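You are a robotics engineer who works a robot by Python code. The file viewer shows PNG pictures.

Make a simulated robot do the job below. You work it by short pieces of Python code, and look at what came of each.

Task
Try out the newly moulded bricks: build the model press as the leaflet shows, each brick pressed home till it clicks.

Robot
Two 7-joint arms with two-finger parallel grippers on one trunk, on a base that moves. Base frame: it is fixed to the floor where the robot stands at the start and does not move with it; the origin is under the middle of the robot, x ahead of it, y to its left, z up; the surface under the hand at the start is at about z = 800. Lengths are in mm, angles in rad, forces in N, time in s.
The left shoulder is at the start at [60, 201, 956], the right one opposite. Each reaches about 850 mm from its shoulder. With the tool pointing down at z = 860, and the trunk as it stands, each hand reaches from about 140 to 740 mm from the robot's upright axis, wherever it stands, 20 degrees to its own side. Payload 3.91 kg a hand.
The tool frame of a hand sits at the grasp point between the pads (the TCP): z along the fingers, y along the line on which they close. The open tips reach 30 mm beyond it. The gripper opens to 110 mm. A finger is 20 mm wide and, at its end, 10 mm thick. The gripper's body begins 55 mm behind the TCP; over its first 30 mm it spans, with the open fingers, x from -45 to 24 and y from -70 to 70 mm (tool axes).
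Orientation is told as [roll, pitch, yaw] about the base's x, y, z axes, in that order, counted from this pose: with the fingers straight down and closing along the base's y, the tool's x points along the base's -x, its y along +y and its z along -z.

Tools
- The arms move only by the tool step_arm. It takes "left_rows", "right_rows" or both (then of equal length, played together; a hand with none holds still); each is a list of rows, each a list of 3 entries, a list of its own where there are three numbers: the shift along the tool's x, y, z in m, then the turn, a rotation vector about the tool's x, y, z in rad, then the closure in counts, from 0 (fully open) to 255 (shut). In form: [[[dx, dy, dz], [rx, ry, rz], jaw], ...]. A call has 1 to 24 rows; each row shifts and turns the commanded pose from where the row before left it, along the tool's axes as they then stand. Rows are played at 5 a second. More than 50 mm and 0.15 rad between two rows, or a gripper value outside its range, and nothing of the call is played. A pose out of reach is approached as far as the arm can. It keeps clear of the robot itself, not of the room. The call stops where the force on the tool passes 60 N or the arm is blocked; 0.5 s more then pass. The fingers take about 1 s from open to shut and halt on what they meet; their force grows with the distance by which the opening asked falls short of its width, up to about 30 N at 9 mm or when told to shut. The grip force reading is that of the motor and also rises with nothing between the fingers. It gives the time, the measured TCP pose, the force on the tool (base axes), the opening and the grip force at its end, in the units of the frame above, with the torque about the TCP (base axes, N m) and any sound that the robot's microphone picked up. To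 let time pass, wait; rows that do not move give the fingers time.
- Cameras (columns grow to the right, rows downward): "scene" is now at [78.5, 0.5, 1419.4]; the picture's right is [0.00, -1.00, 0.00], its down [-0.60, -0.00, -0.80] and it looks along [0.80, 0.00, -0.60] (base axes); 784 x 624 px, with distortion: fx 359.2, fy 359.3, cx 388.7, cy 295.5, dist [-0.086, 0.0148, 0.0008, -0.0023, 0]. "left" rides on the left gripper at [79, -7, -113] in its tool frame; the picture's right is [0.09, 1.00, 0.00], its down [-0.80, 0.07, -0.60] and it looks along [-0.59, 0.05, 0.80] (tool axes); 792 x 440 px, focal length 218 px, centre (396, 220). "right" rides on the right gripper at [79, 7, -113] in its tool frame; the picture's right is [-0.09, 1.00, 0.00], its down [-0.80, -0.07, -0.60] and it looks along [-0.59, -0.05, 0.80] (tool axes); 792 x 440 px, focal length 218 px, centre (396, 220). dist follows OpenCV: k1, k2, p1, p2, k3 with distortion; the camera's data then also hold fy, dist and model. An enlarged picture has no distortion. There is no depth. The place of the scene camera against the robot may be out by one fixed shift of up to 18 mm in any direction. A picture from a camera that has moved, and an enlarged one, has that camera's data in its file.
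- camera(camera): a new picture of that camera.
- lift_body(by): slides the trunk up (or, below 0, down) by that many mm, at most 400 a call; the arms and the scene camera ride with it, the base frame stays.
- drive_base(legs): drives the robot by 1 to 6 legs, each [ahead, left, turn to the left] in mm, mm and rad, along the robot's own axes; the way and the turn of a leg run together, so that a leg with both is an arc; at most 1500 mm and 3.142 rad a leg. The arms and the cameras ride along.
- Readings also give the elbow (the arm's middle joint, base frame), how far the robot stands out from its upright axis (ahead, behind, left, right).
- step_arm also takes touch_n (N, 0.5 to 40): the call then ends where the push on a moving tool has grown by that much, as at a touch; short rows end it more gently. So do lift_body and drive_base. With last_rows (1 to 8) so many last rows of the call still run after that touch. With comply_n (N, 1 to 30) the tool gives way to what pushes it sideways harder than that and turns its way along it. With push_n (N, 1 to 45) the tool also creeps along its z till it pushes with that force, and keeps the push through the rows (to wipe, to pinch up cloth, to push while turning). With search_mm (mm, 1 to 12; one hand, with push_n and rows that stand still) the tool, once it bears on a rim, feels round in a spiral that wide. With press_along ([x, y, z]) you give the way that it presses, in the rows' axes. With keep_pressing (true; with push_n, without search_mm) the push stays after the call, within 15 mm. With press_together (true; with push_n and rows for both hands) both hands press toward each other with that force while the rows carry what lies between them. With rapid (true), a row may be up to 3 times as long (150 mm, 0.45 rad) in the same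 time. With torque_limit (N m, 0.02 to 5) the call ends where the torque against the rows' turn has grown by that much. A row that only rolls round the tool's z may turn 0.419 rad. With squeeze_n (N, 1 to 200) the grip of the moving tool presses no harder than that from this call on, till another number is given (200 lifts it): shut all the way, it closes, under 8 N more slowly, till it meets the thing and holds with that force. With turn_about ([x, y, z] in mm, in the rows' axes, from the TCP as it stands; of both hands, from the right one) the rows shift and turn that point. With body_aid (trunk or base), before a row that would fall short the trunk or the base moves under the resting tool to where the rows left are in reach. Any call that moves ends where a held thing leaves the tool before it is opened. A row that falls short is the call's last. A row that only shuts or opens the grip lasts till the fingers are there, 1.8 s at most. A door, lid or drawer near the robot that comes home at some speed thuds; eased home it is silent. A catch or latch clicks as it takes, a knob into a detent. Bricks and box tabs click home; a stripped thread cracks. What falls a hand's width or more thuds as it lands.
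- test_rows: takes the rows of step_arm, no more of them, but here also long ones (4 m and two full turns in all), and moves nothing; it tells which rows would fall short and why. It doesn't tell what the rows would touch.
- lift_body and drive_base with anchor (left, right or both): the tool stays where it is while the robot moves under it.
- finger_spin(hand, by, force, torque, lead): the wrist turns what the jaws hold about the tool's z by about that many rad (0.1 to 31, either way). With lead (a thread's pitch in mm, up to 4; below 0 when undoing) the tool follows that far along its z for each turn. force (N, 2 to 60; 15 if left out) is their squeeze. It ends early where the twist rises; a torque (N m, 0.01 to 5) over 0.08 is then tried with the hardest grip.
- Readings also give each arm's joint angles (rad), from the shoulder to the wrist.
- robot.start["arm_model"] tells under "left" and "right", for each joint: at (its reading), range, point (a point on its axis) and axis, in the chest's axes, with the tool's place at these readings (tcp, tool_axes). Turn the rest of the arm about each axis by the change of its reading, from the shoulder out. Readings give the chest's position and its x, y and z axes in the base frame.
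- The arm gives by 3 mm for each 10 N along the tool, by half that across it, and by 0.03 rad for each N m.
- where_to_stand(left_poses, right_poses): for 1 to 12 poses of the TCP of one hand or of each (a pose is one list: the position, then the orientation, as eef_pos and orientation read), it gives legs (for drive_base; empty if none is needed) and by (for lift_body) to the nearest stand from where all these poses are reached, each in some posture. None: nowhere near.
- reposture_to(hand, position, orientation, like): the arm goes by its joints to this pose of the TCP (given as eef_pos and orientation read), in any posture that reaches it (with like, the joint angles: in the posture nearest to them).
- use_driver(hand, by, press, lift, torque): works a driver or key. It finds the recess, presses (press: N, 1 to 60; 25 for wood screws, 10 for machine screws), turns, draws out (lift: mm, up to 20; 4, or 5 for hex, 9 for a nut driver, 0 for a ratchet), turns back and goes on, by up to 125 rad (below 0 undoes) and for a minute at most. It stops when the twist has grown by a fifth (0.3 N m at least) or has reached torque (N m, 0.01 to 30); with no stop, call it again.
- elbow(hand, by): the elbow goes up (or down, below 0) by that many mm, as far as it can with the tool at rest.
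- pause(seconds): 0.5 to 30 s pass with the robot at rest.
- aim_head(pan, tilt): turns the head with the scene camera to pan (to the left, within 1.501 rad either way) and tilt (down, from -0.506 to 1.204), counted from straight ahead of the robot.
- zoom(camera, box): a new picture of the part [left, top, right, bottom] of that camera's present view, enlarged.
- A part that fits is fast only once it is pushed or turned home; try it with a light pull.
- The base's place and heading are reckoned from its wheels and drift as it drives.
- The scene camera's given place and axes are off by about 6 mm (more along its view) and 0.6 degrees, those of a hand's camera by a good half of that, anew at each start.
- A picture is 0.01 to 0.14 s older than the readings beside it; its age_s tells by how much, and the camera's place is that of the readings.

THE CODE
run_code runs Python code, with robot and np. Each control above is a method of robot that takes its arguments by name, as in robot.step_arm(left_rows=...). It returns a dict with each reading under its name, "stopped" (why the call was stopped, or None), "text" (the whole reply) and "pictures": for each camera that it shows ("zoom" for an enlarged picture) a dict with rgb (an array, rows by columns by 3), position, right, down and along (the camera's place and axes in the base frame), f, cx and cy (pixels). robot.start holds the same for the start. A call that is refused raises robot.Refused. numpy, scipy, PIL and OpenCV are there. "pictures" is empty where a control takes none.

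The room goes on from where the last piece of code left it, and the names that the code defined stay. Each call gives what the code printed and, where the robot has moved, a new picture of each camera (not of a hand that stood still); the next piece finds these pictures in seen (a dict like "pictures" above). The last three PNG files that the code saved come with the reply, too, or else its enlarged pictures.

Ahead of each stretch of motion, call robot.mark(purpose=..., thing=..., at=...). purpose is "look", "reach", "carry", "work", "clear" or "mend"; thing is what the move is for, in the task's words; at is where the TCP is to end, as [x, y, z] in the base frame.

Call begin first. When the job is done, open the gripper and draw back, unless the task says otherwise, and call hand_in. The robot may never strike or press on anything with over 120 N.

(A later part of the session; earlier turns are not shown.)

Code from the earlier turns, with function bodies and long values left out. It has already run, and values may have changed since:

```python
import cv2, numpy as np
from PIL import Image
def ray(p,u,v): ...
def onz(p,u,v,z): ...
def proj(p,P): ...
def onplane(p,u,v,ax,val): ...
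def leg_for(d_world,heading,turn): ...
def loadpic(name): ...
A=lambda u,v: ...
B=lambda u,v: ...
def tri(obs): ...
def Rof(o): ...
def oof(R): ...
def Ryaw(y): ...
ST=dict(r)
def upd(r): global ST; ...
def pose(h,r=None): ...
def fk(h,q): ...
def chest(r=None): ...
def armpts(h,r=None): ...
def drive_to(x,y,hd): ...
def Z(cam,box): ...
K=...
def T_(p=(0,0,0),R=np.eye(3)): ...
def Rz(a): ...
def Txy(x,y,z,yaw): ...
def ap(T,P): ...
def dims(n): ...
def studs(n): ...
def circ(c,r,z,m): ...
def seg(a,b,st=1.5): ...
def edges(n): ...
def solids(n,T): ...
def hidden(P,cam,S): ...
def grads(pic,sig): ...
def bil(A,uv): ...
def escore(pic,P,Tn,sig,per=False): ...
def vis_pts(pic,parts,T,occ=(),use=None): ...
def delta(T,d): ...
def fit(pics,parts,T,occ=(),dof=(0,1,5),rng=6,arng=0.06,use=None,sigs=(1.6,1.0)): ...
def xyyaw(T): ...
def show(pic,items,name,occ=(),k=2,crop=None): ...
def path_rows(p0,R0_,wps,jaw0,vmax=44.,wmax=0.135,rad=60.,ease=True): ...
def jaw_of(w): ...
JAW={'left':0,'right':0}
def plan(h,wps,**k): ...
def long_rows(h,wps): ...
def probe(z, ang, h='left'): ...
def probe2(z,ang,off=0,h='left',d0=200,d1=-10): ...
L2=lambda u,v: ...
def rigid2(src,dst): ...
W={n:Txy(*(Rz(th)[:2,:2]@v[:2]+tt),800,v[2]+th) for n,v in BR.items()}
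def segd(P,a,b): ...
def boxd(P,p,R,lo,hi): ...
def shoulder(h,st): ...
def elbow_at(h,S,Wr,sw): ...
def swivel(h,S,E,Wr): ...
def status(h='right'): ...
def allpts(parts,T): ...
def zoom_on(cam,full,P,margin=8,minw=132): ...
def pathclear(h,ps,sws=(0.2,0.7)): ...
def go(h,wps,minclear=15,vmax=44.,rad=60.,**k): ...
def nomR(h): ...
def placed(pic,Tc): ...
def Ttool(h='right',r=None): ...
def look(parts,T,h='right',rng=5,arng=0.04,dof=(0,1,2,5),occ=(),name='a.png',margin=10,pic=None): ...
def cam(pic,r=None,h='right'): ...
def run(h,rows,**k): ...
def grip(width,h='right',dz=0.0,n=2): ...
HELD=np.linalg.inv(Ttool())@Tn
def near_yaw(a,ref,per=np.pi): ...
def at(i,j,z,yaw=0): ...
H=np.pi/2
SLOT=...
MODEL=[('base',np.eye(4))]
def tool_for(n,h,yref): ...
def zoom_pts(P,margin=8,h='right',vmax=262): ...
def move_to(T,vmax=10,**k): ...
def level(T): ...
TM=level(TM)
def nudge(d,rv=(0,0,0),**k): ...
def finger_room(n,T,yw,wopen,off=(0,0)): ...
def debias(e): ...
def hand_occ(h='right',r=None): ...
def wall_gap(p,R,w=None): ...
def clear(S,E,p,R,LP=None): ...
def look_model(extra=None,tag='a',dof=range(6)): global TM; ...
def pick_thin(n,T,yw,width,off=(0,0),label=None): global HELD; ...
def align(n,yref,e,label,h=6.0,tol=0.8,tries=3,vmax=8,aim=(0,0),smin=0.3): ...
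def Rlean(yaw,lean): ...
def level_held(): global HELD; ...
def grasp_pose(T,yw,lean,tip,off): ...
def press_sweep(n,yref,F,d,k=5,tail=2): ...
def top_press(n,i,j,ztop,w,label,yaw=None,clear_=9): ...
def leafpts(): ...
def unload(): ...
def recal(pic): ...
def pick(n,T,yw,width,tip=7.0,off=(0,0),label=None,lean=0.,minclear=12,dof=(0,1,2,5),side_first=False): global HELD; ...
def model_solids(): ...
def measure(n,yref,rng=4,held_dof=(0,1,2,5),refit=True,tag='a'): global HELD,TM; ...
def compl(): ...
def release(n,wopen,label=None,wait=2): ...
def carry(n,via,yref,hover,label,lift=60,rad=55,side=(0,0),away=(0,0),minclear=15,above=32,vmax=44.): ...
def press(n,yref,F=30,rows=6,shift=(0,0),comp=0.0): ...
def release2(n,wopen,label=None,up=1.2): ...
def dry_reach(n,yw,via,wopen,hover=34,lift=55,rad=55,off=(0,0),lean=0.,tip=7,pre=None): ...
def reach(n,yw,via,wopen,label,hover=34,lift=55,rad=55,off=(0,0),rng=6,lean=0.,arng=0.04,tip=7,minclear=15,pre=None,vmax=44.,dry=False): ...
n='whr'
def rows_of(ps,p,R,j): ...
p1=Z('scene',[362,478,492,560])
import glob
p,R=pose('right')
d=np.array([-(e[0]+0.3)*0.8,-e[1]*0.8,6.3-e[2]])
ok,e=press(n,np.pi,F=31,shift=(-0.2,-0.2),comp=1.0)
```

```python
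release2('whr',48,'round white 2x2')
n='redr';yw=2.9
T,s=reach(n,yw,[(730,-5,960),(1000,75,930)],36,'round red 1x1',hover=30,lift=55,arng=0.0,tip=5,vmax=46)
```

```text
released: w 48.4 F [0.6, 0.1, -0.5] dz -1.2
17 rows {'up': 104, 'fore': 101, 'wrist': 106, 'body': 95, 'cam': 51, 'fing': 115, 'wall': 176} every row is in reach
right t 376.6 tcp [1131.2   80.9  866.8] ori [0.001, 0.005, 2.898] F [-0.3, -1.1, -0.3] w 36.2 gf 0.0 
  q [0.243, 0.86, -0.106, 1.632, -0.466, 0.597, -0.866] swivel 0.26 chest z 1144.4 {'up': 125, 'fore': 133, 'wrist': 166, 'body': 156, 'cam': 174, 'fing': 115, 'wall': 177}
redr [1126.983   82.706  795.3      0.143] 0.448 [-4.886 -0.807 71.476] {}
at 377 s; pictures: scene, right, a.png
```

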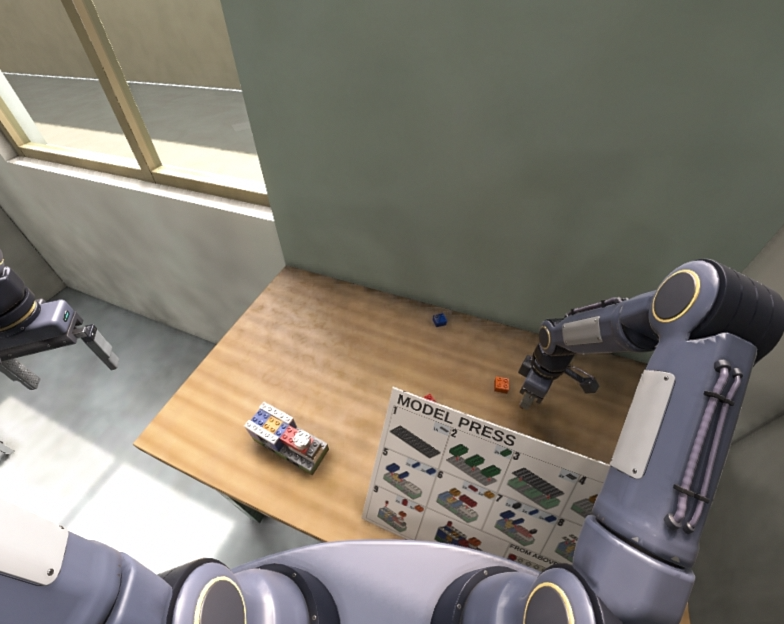

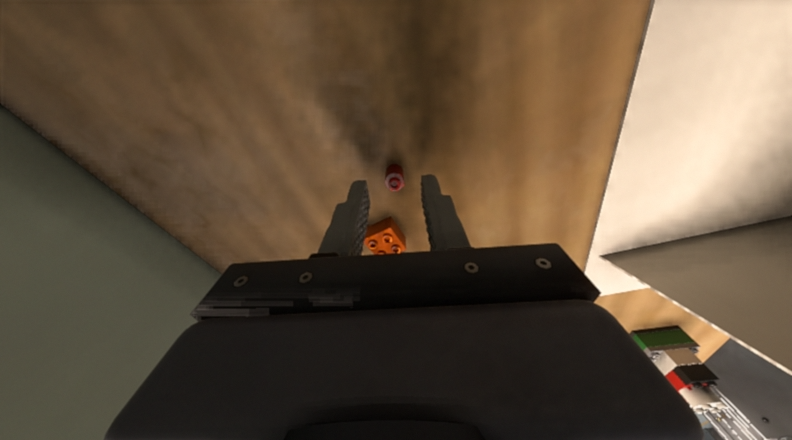

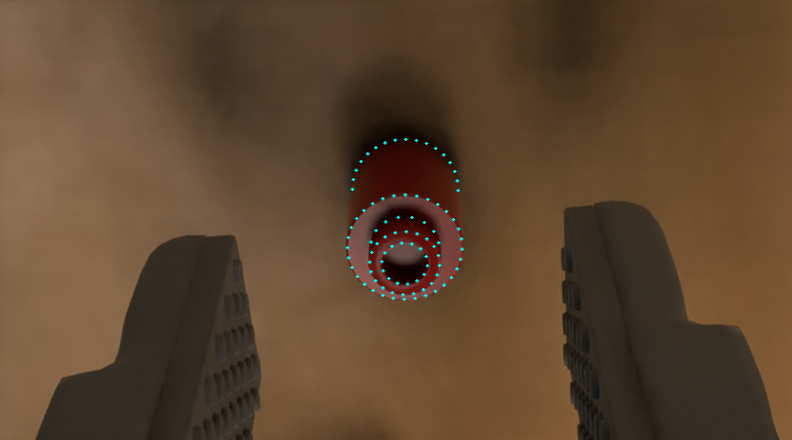

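```python
To,so,_=look('orange',W['orange'],rng=4,arng=0.02,name='b.png');print('orange',xyyaw(To),so)
T0=level(T);T0[2,3]=800;T0[:2,3]=(1129.5,82)
_,_,pic=look(n,T0,rng=3,arng=0,dof=(0,1),name=None)
_dims0=dims
for rad_ in (7.9,7.8,7.7,7.6,7.5,7.4):
    def dims(m,rad_=rad_):
        d=_dims0(m);return (rad_,rad_,d[2]) if m=='redr' else d
    out=[]
    for z in (795,797.5,800,802.5):
        T1=T0.copy();T1[2,3]=z;T1[0,3]+=(z-800)*0.5
        T2,s2=fit(pic,n,T1,occ=hand_occ(),rng=0,dof=(0,1),sigs=(2,1.2));out.append((z,T2[:2,3].round(1).tolist(),round(s2,3)))
    print(rad_,out)
dims=_dims0
```

```text
orange [1067.978  113.608  798.997   -1.393] 0.500110802954587
7.9 [(795, [1126.8, 82.6], np.float64(0.433)), (797.5, [1128.0, 82.2], np.float64(0.417)), (800, [1129.3, 81.9], np.float64(0.386)), (802.5, [1130.5, 81.4], np.float64(0.348))]
7.8 [(795, [1126.9, 82.7], np.float64(0.439)), (797.5, [1128.0, 82.2], np.float64(0.428)), (800, [1129.2, 81.8], np.float64(0.4)), (802.5, [1130.5, 81.4], np.float64(0.374))]
7.7 [(795, [1126.8, 82.8], np.float64(0.439)), (797.5, [1128.0, 82.3], np.float64(0.444)), (800, [1129.2, 81.8], np.float64(0.421)), (802.5, [1130.5, 81.4], np.float64(0.387))]
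7.6 [(795, [1126.8, 82.8], np.float64(0.427)), (797.5, [1128.0, 82.3], np.float64(0.447)), (800, [1129.2, 81.9], np.float64(0.439)), (802.5, [1130.3, 81.4], np.float64(0.402))]
7.5 [(795, [1127.0, 82.7], np.float64(0.4)), (797.5, [1128.0, 82.3], np.float64(0.434)), (800, [1129.2, 81.9], np.float64(0.446)), (802.5, [1130.3, 81.4], np.float64(0.424))]
7.4 [(795, [1127.0, 82.7], np.float64(0.383)), (797.5, [1128.1, 82.3], np.float64(0.413)), (800, [1129.2, 81.9], np.float64(0.442)), (802.5, [1130.4, 81.5], np.float64(0.444))]
at 377 s; pictures: b.png
```

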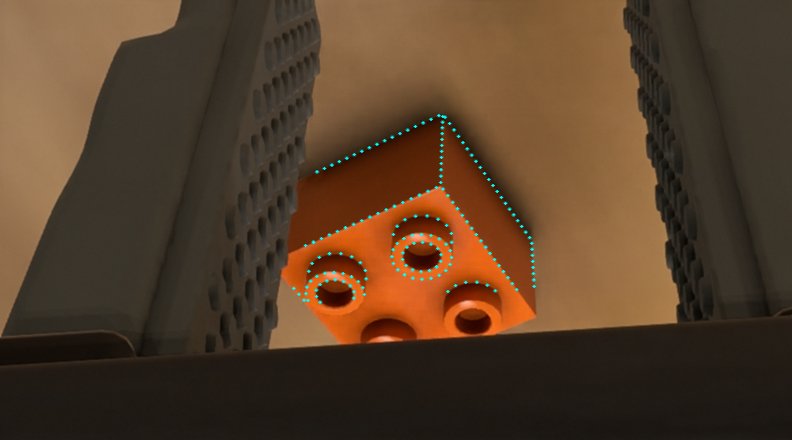

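```python
def dims(m):
    d=_dims0(m);return (7.58,7.58,d[2]) if m=='redr' else d
W['orange']=To
T=T_((1128.7,82.0,799.0))
try:
    pick(n,T,2.9,15.4,tip=5,label='round red 1x1',dof=(0,1,2))
except AssertionError as ex: print('assert',ex)
status()
```

```text
4 rows {'up': 91, 'fore': 113, 'wrist': 166, 'body': 133, 'cam': 171, 'fing': 110, 'wall': 176} every row is in reach
before grip [ 0.781 -1.543 32.927] planned [ 0.  0. 35.] 0.353 F [-0.7, 0.4, -0.8]
held [ 0.032 -0.039 35.796] 0.371 w 14.7 gf 30.1
right t 378.7 tcp [1127.6   82.7  833.9] ori [-0.002, 0.002, 2.897] F [-0.6, -0.8, 0.0] w 14.7 gf 30.1 
  q [0.25, 0.942, -0.12, 1.607, -0.478, 0.532, -0.848] swivel 0.24 chest z 1144.4 {'up': 113, 'fore': 124, 'wrist': 169, 'body': 134, 'cam': 172, 'fing': 111, 'wall': 176}
at 379 s; pictures: scene, right, a.png, b.png
```

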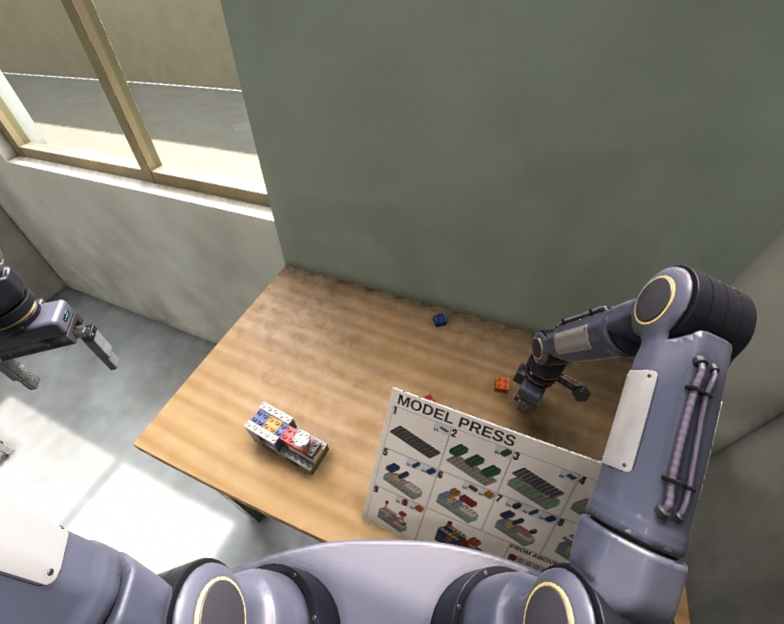

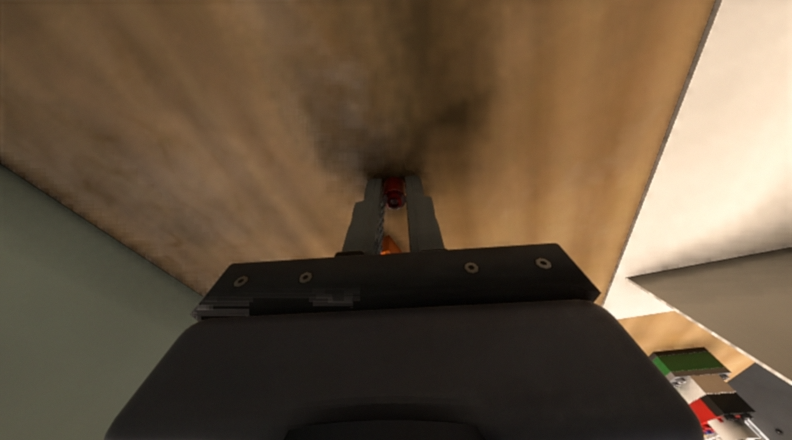

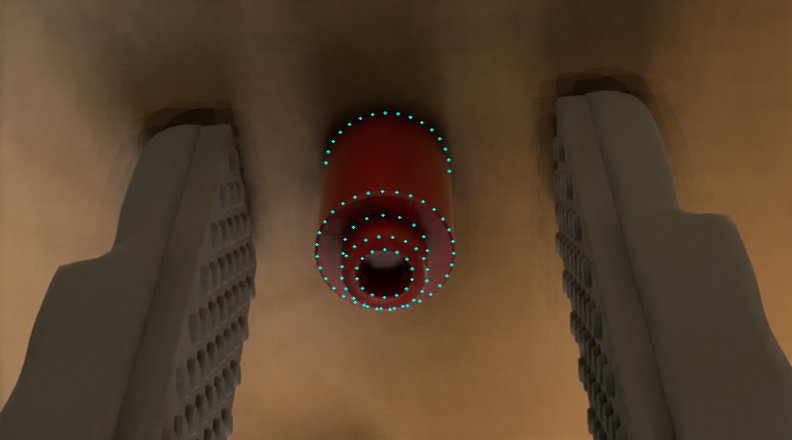

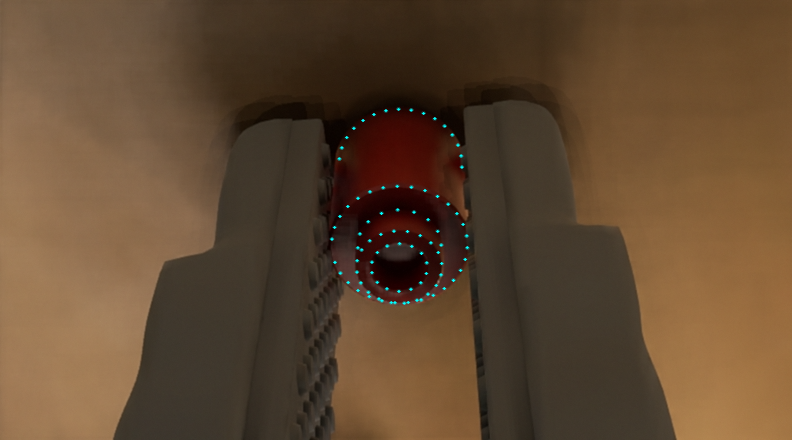

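```python
def tool_for(n,h,yref):
    if K[n][:2]==(1,1):
        R=Ryaw(yref);c=(T_((0,0,h))@TM@SLOT[n])[:3,3];return T_(c-R@HELD[:3,3],R)
    sym=4 if K[n][0]==K[n][1] else 2
    best=None
    for k in range(sym):
        T=T_((0,0,h))@TM@SLOT[n]@Txy(0,0,0,k*2*np.pi/sym)@np.linalg.inv(HELD)
        e=abs((oof(T[:3,:3])[2]-yref+np.pi)%(2*np.pi)-np.pi)
        if best is None or e<best[0]: best=(e,T)
    return best[1]
HELD[:3,3]=(0.8,0,34.5)
yr=np.pi+xyyaw(TM)[3]
e,s=carry(n,[(980,75,930),(720,-5,965)],yr,13,'round red 1x1',lift=60,vmax=46)
```

```text
18 rows {'up': 100, 'fore': 105, 'wrist': 121, 'body': 97, 'cam': 99, 'fing': 114, 'wall': 176} every row is in reach
right t 382.9 tcp [ 600.5 -187.1  926.2] ori [0.003, -0.005, 3.076] F [0.4, -0.5, 0.6] w 14.7 gf 29.4 
  q [-0.836, 1.485, 0.068, 0.785, -0.319, 1.155, -0.096] swivel 0.3 chest z 1144.8 {'up': 144, 'fore': 140, 'wrist': 230, 'body': 243, 'cam': 173, 'fing': 265, 'wall': 430}
model [ 670.893 -212.859  800.033   -0.072] 0.467 held [ 1.117 -0.102 34.131] 0.45 | off seat [ 0.63 -3.45 15.23] [-0.003  0.005 -0.004]
at 383 s; pictures: scene, right, a.png
```

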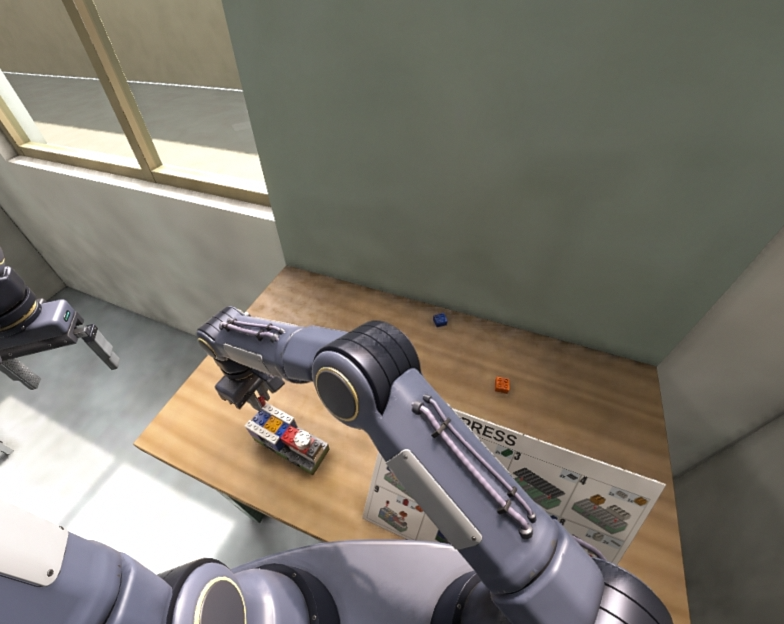

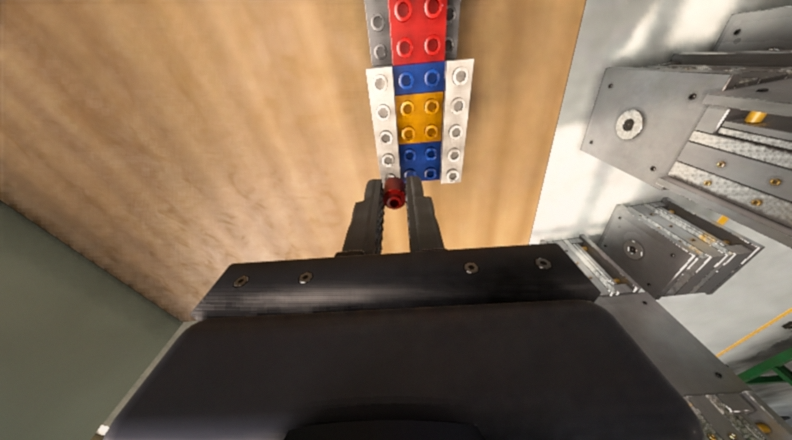

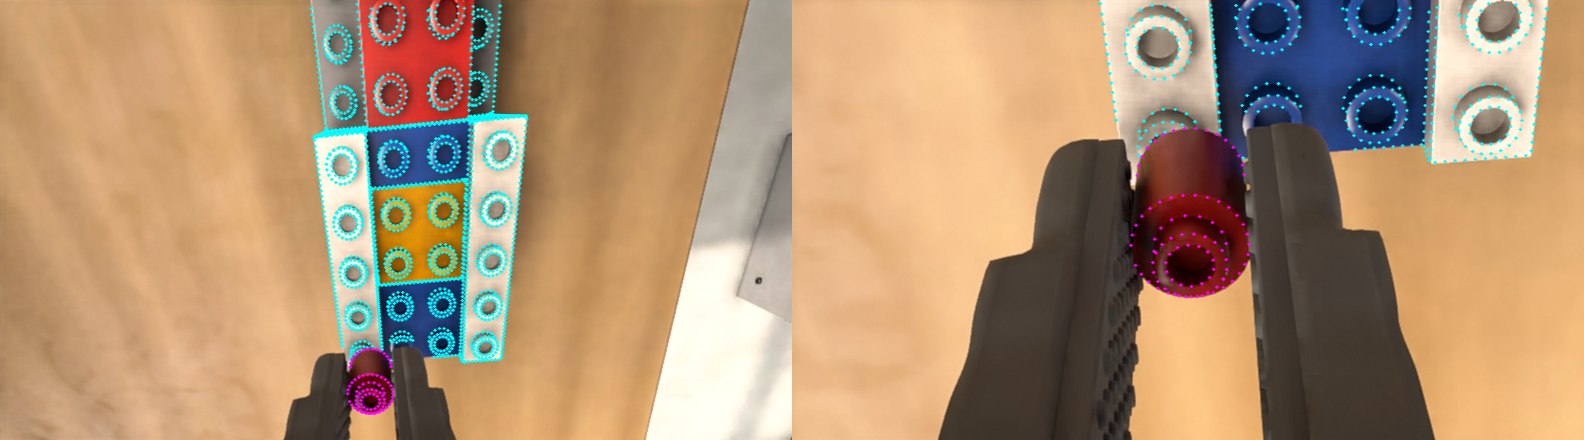

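```python
robot.mark(purpose='work',thing='round red 1x1',at=tool_for(n,0,yr)[:3,3].round(1).tolist())
p,R=pose('right');d=np.array([-(e[0]+0.3)*0.8,-e[1]*0.8,6.3-e[2]])
run('right',[[(R.T@d/2000).tolist(),(R.T@np.array([0,-0.0015,0])).tolist(),JAW['right']]]*2)
e,s=measure(n,yr,refit=True,held_dof=(0,1,2))
print(ST['right_contact_force'])
```

```text
model [ 671.03  -211.905  799.61    -0.074] 0.474 held [ 1.348 -0.106 33.734] 0.444 | off seat [1.2  0.71 6.45] [-0.004  0.001 -0.005]
[0.4, 0.1, -0.3]
at 384 s; pictures: scene, right, a.png
```

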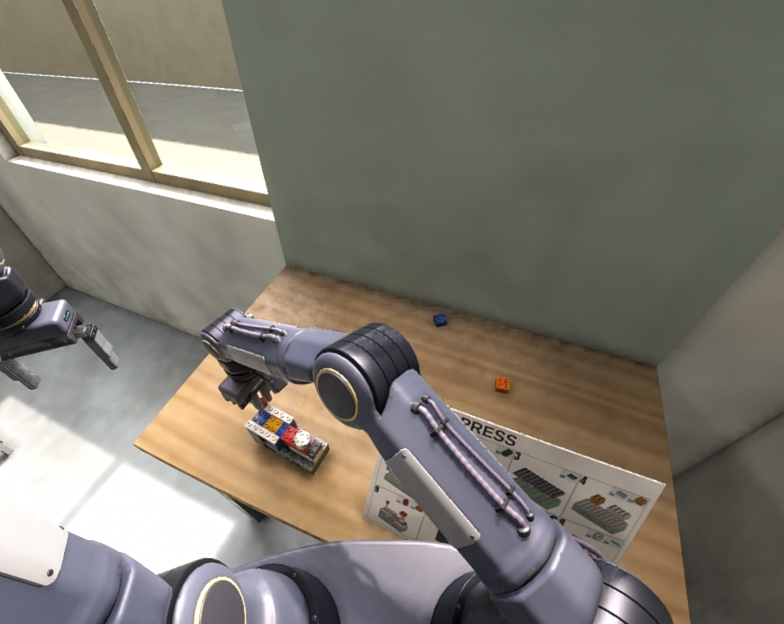

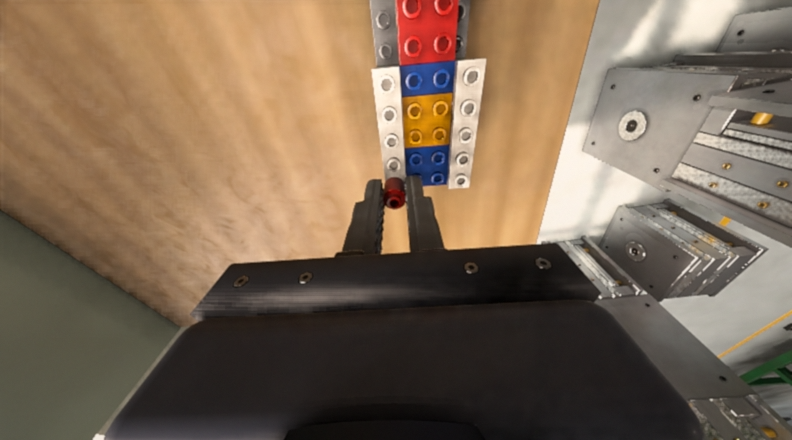

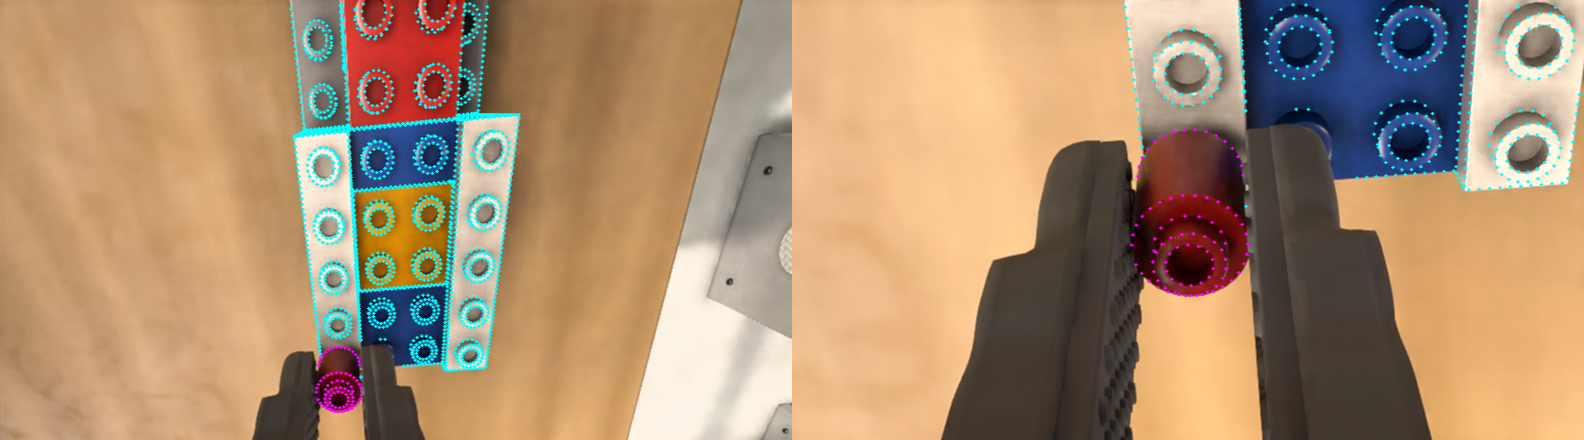

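```python
nudge([-0.9,-0.5,-0.7])
e,s=measure(n,yr,refit=True,held_dof=(0,1,2))
print(ST['right_contact_force'])
```

```text
model [ 670.642 -211.878  800.509   -0.075] 0.474 held [ 1.248 -0.11  33.905] 0.445 | off seat [0.29 1.12 5.08] [-0.004  0.003 -0.006]
[0.0, -0.2, 0.7]
at 384 s; pictures: scene, a.png
```

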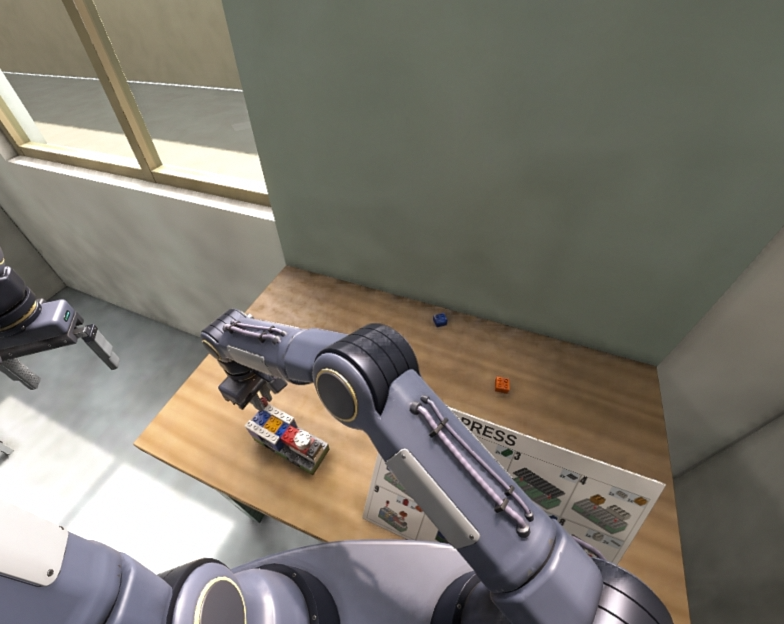

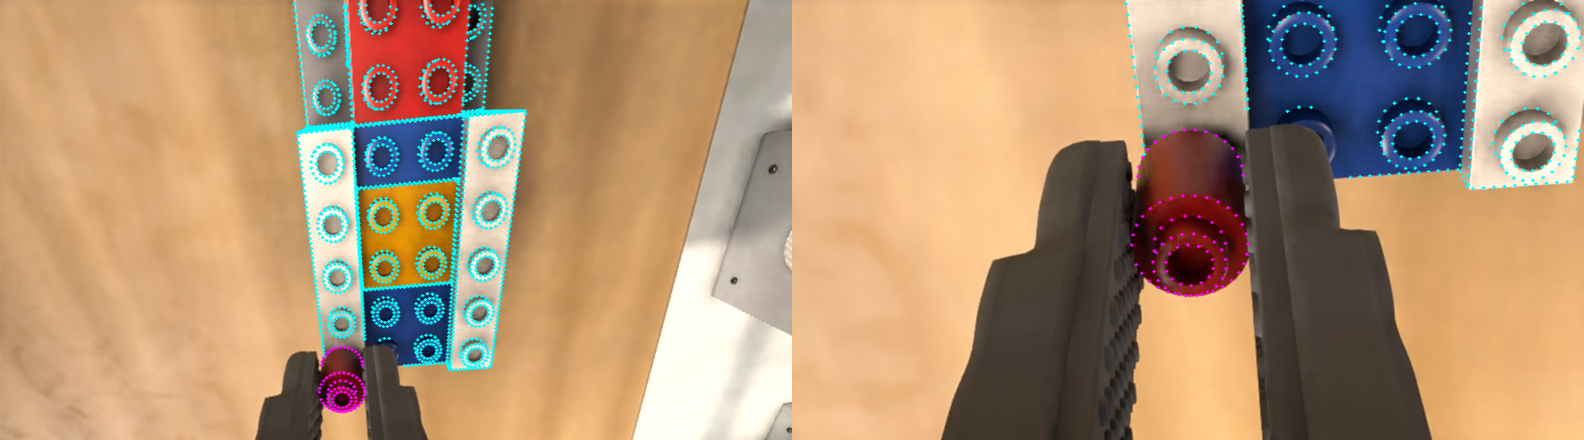

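```python
nudge([-0.1,-1.0,0.2])
e,s=measure(n,yr,refit=True,held_dof=(0,1,2))
print(ST['right_contact_force'])
```

```text
model [ 671.137 -211.856  801.6     -0.071] 0.477 held [ 1.484 -0.072 33.509] 0.438 | off seat [0.55 0.08 5.49] [-0.003  0.003 -0.002]
[-0.7, 0.3, -0.7]
at 385 s; pictures: scene, a.png
```

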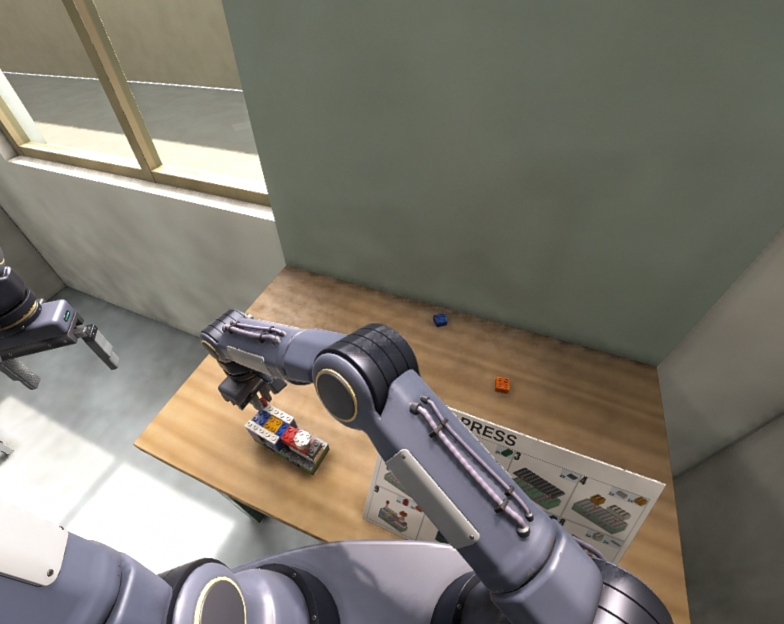

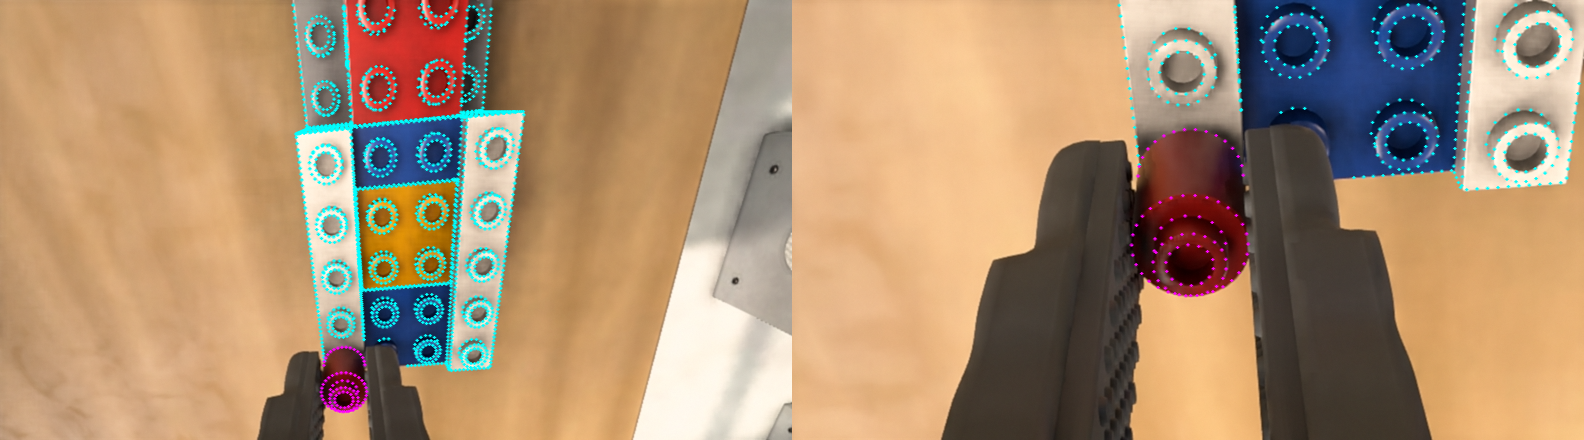

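```python
R=pose('right')[1]
rr=[[[0,0,0],[0,0,0],JAW['right']] for _ in range(6)]
rr[0][0]=(R.T@np.array([-0.2,-0.05,0])/1000).tolist()
for i,wt in ((1,0.2),(2,0.35),(3,0.3),(4,0.15)): rr[i][0]=(R.T@np.array([1.9*wt,-0.5*wt,0])/1000).tolist()
r=run('right',rr,push_n=28)
print('F',ST['right_contact_force'],'M',ST['right_wrist_torque'],'t',ST['t'])
e,s=measure(n,yr,held_dof=(0,1,2))
```

```text
>> ['heard: click']
F [2.6, 0.1, 27.9] M [-0.05, -0.13, 0.02] t 386.0
model [ 671.227 -212.644  800.058   -0.073] 0.47 held [ 1.063 -0.154 33.686] 0.445 | off seat [-0.63  0.2  -0.65] [-0.001  0.01  -0.005]
at 386 s; pictures: scene, right, a.png
```

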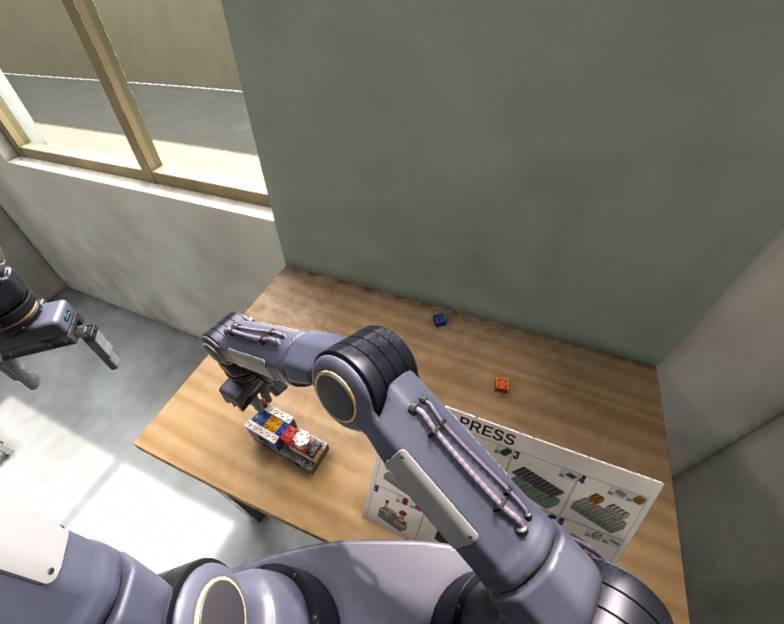

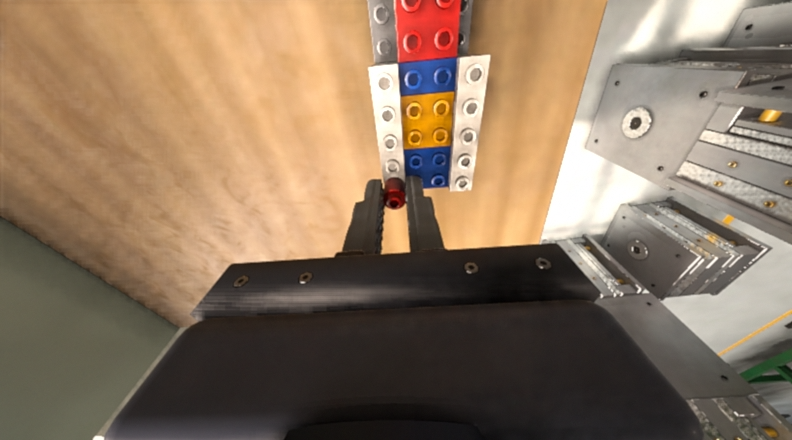

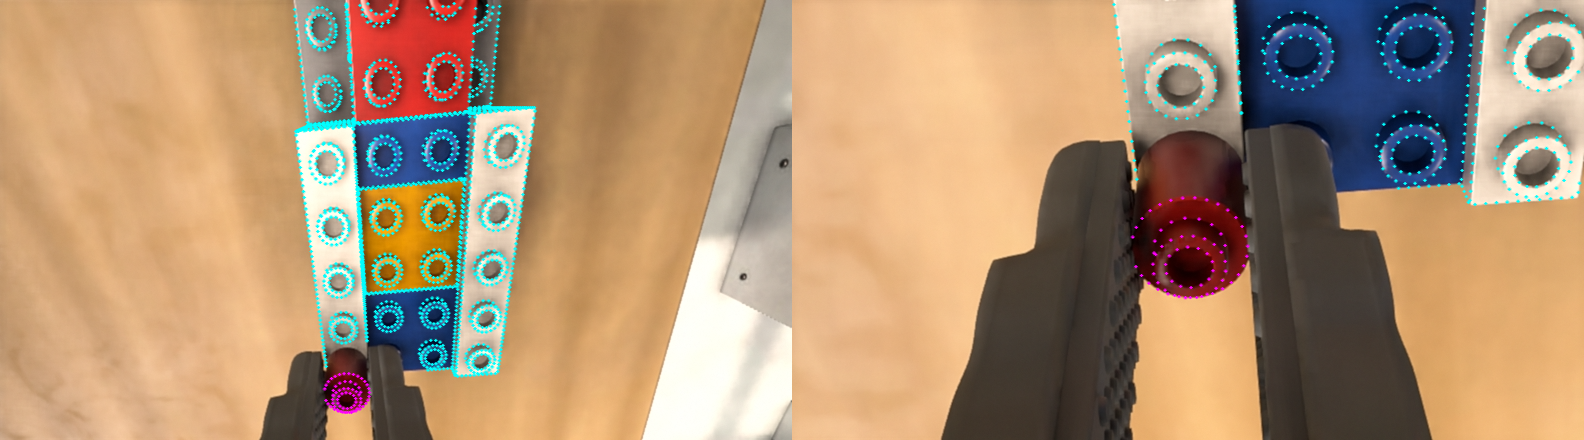

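```python
def release3(n,wopen,label,back=(0,0),up=1.0):
    F=ST['right_contact_force'][2];j=jaw_of(wopen)
    p,R=pose('right');robot.mark(purpose='clear',thing=label,at=(p+[0,0,60]).round(1).tolist())
    rows=[[(R.T@np.array([back[0],back[1],max(F-1,0)*compl()])/1000).tolist(),[0,0,0],JAW['right']],[[0,0,0],[0,0,0],j],[(R.T@np.array([0,0,up/1000])).tolist(),[0,0,0],j]]
    r=run('right',rows);print('released: w',ST['right_width'],'F',ST['right_contact_force'],'dz',round(ST['right_eef_pos'][2]-p[2],1))
    if n not in [m[0] for m in MODEL]: MODEL.append((n,SLOT[n]))
release3('redr',40,'round red 1x1',back=(-1.3,0.3))
look_model('redr',dof=(0,1,2),tag='c')
n='orange';yw=near_yaw(xyyaw(W[n])[3],3.2,per=H);print(yw)
T,s=reach(n,yw,[(715,-5,965),(950,95,930)],50,'orange 2x2',hover=32,lift=55,vmax=46)
```

```text
released: w 39.8 F [-0.3, 0.4, 0.4] dz 0.1
model [ 669.999 -210.223  799.466   -0.074] 0.471 tcp in model [-72.359  23.717 110.534]
redr off seat [ 0.57 -0.11  1.7 ] [0. 0. 0.] 0.522
3.3190109593638
17 rows {'up': 94, 'fore': 110, 'wrist': 134, 'body': 111, 'cam': 109, 'fing': 134, 'wall': 146} every row is in reach
right t 391.1 tcp [1067.3  109.7  872.1] ori [-0.007, -0.002, -2.973] F [-0.1, 0.3, -0.3] w 49.8 gf 0.1 
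  q [0.185, 0.946, -0.012, 1.485, -0.529, 0.703, -1.14] swivel 0.34 chest z 1145.1 {'up': 116, 'fore': 149, 'wrist': 194, 'body': 180, 'cam': 233, 'fing': 143, 'wall': 150}
orange [1068.631  114.908  800.542   -1.393] 0.434 [ 2.329 -4.41  71.586] {}
at 391 s; pictures: scene, right, c.png, a.png
```

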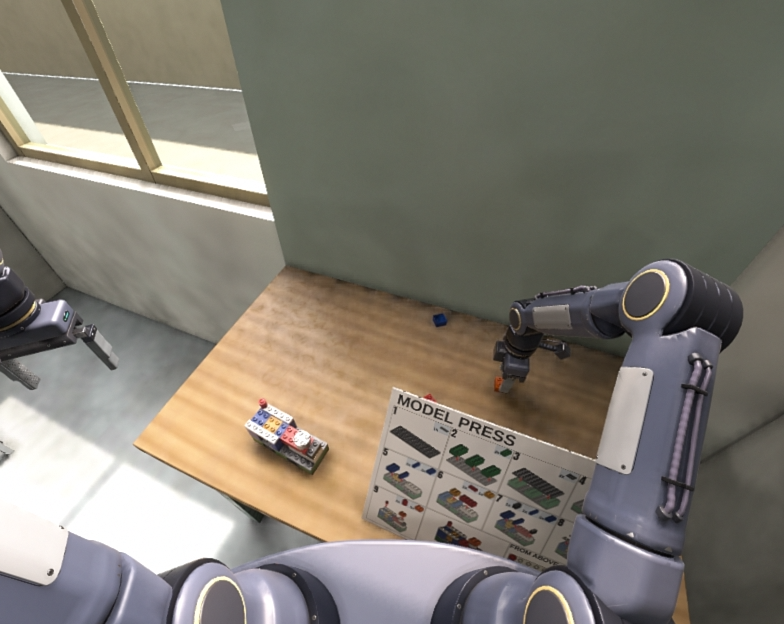

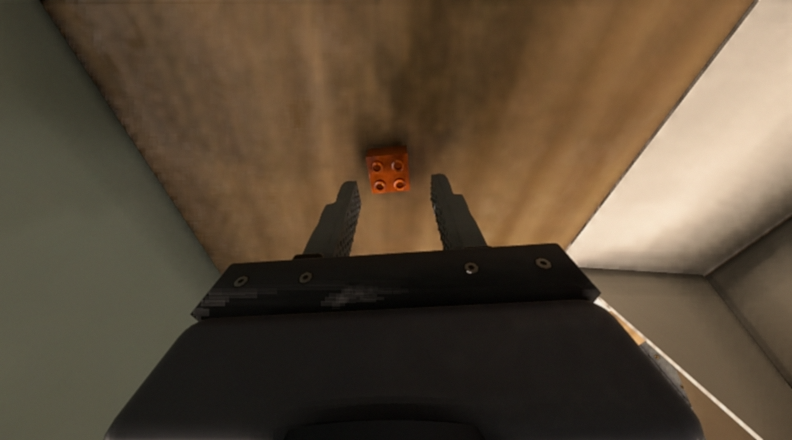

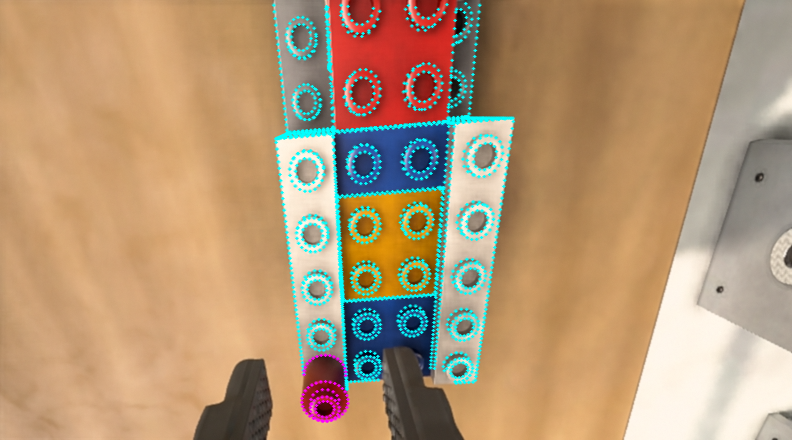

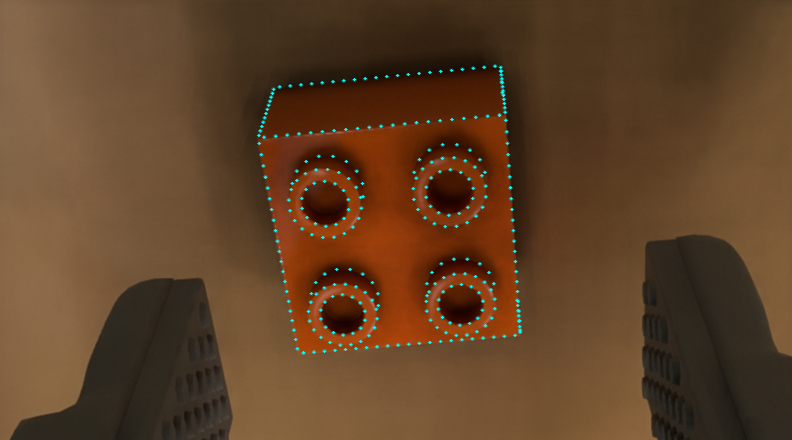

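```python
yw=near_yaw(xyyaw(T)[3],3.3,per=H)
pick(n,T,yw,31.6,tip=6,label='orange 2x2');status()
```

```text
4 rows {'up': 80, 'fore': 130, 'wrist': 195, 'body': 162, 'cam': 231, 'fing': 142, 'wall': 144} every row is in reach
before grip [ 0.009  0.768 36.755] planned [ 0.  0. 36.] 0.401 F [0.2, 0.9, 0.3]
held [-0.725  0.028 37.033] 0.399 w 30.3 gf 29.6
right t 393.3 tcp [1069.1  114.3  835.9] ori [0.004, 0.004, -2.954] F [-0.3, -1.3, -0.3] w 30.3 gf 29.6 
  q [0.211, 1.037, -0.016, 1.422, -0.541, 0.681, -1.162] swivel 0.34 chest z 1145.1 {'up': 101, 'fore': 139, 'wrist': 201, 'body': 161, 'cam': 231, 'fing': 143, 'wall': 144}
at 393 s; pictures: scene, right, a.png, b.png
```

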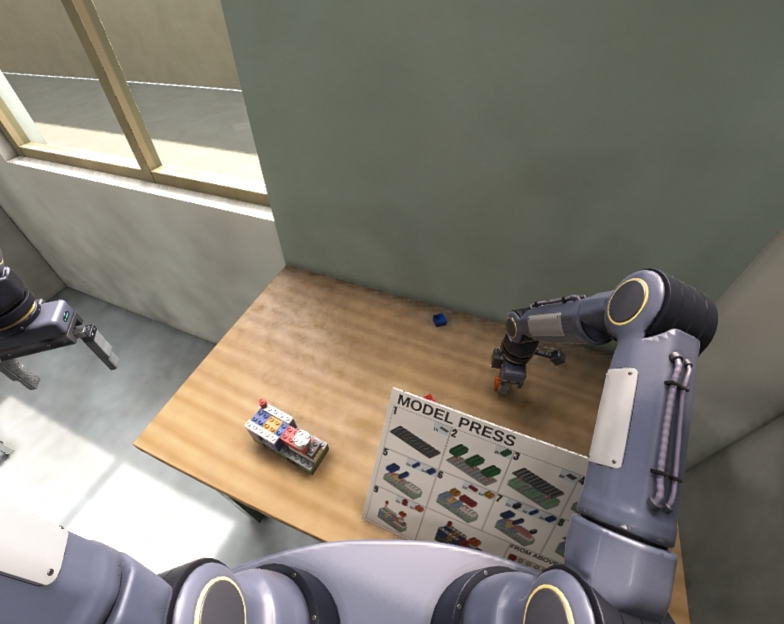

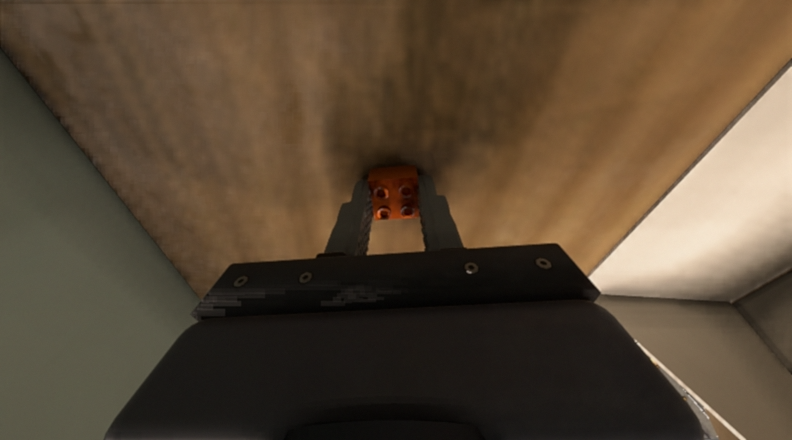

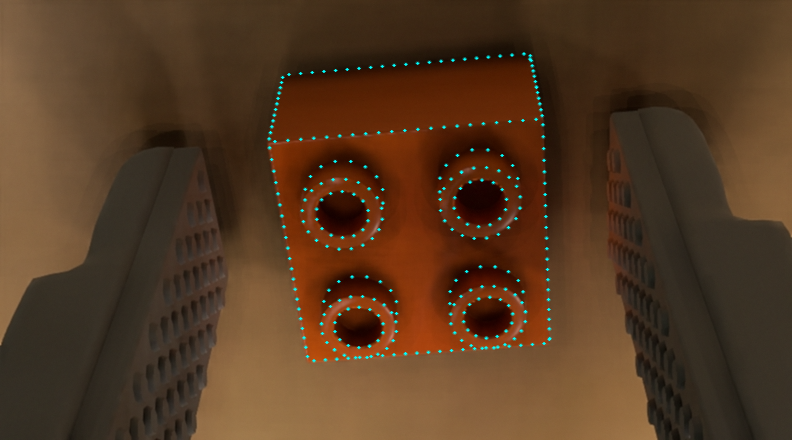

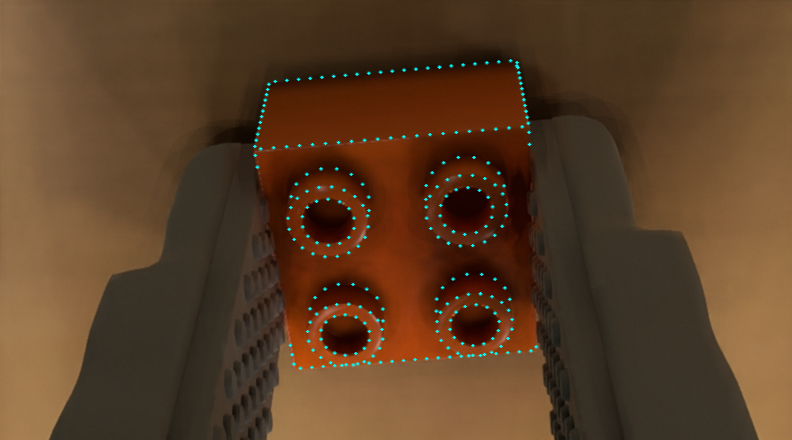

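```python
e,s=carry(n,[(950,85,930),(735,-5,975)],np.pi,12,'orange 2x2',lift=55,vmax=46,above=28)
```

```text
16 rows {'up': 89, 'fore': 110, 'wrist': 106, 'body': 102, 'cam': 49, 'fing': 123, 'wall': 144} every row is in reach
right t 397.0 tcp [ 715.9 -210.3  937.6] ori [-0.002, -0.004, 3.058] F [0.4, 0.2, 0.5] w 30.3 gf 30.0 
  q [-0.834, 1.14, 0.019, 1.478, -0.347, 0.815, 0.019] swivel 0.25 chest z 1145.7 {'up': 166, 'fore': 131, 'wrist': 123, 'body': 125, 'cam': 67, 'fing': 147, 'wall': 457}
model [ 668.893 -210.73   800.974   -0.077] 0.448 held [-0.798 -0.029 37.178] 0.491 | off seat [-1.78  4.31  9.85] [ 0.002  0.003 -0.001]
at 397 s; pictures: scene, right, a.png
```

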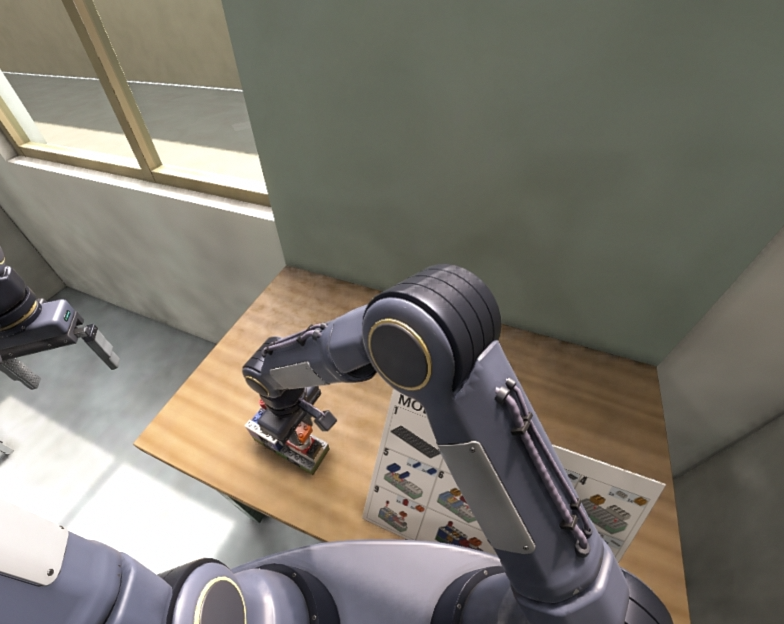

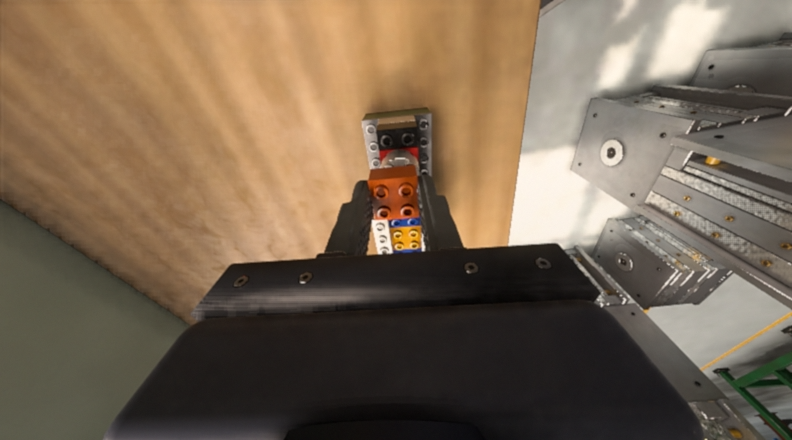

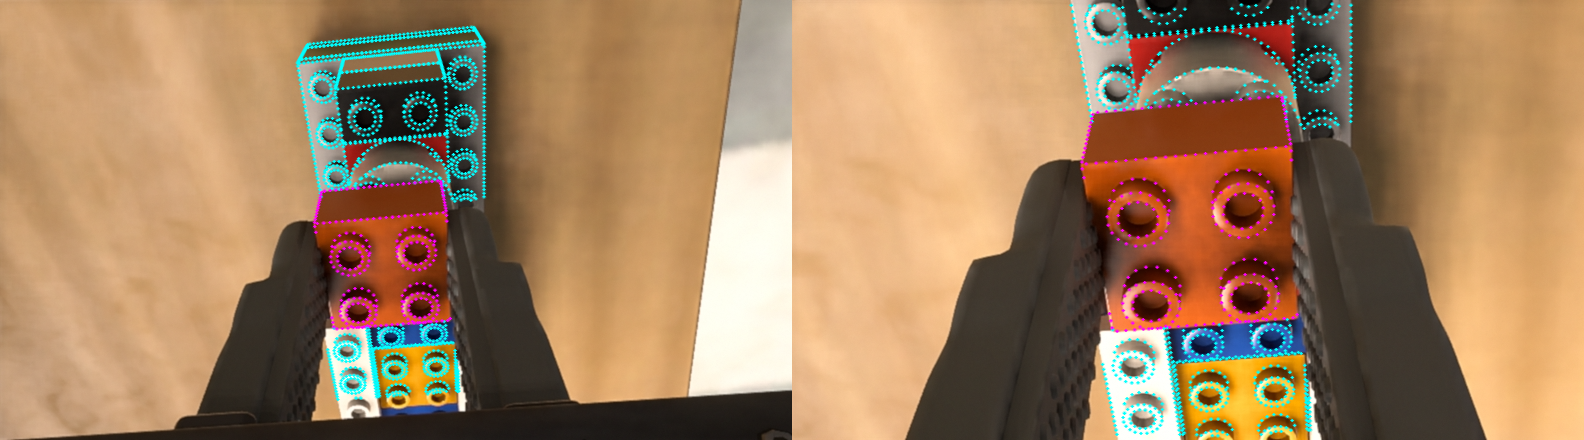

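```python
robot.mark(purpose='work',thing='orange 2x2',at=tool_for(n,0,np.pi)[:3,3].round(1).tolist())
p,R=pose('right');d=np.array([-(e[0]+0.3)*0.85,-e[1]*0.82,6.3-e[2]])
run('right',[[(R.T@d/2000).tolist(),[0,0,0],JAW['right']]]*2)
e,s=measure(n,np.pi,refit=True)
print(ST['right_contact_force'])
```

```text
model [ 671.253 -211.056  800.001   -0.077] 0.464 held [-0.517  0.035 36.639] 0.487 | off seat [1.3  1.34 6.66] [ 0.002  0.001 -0.004]
[0.1, -0.6, -1.2]
at 398 s; pictures: scene, right, a.png
```

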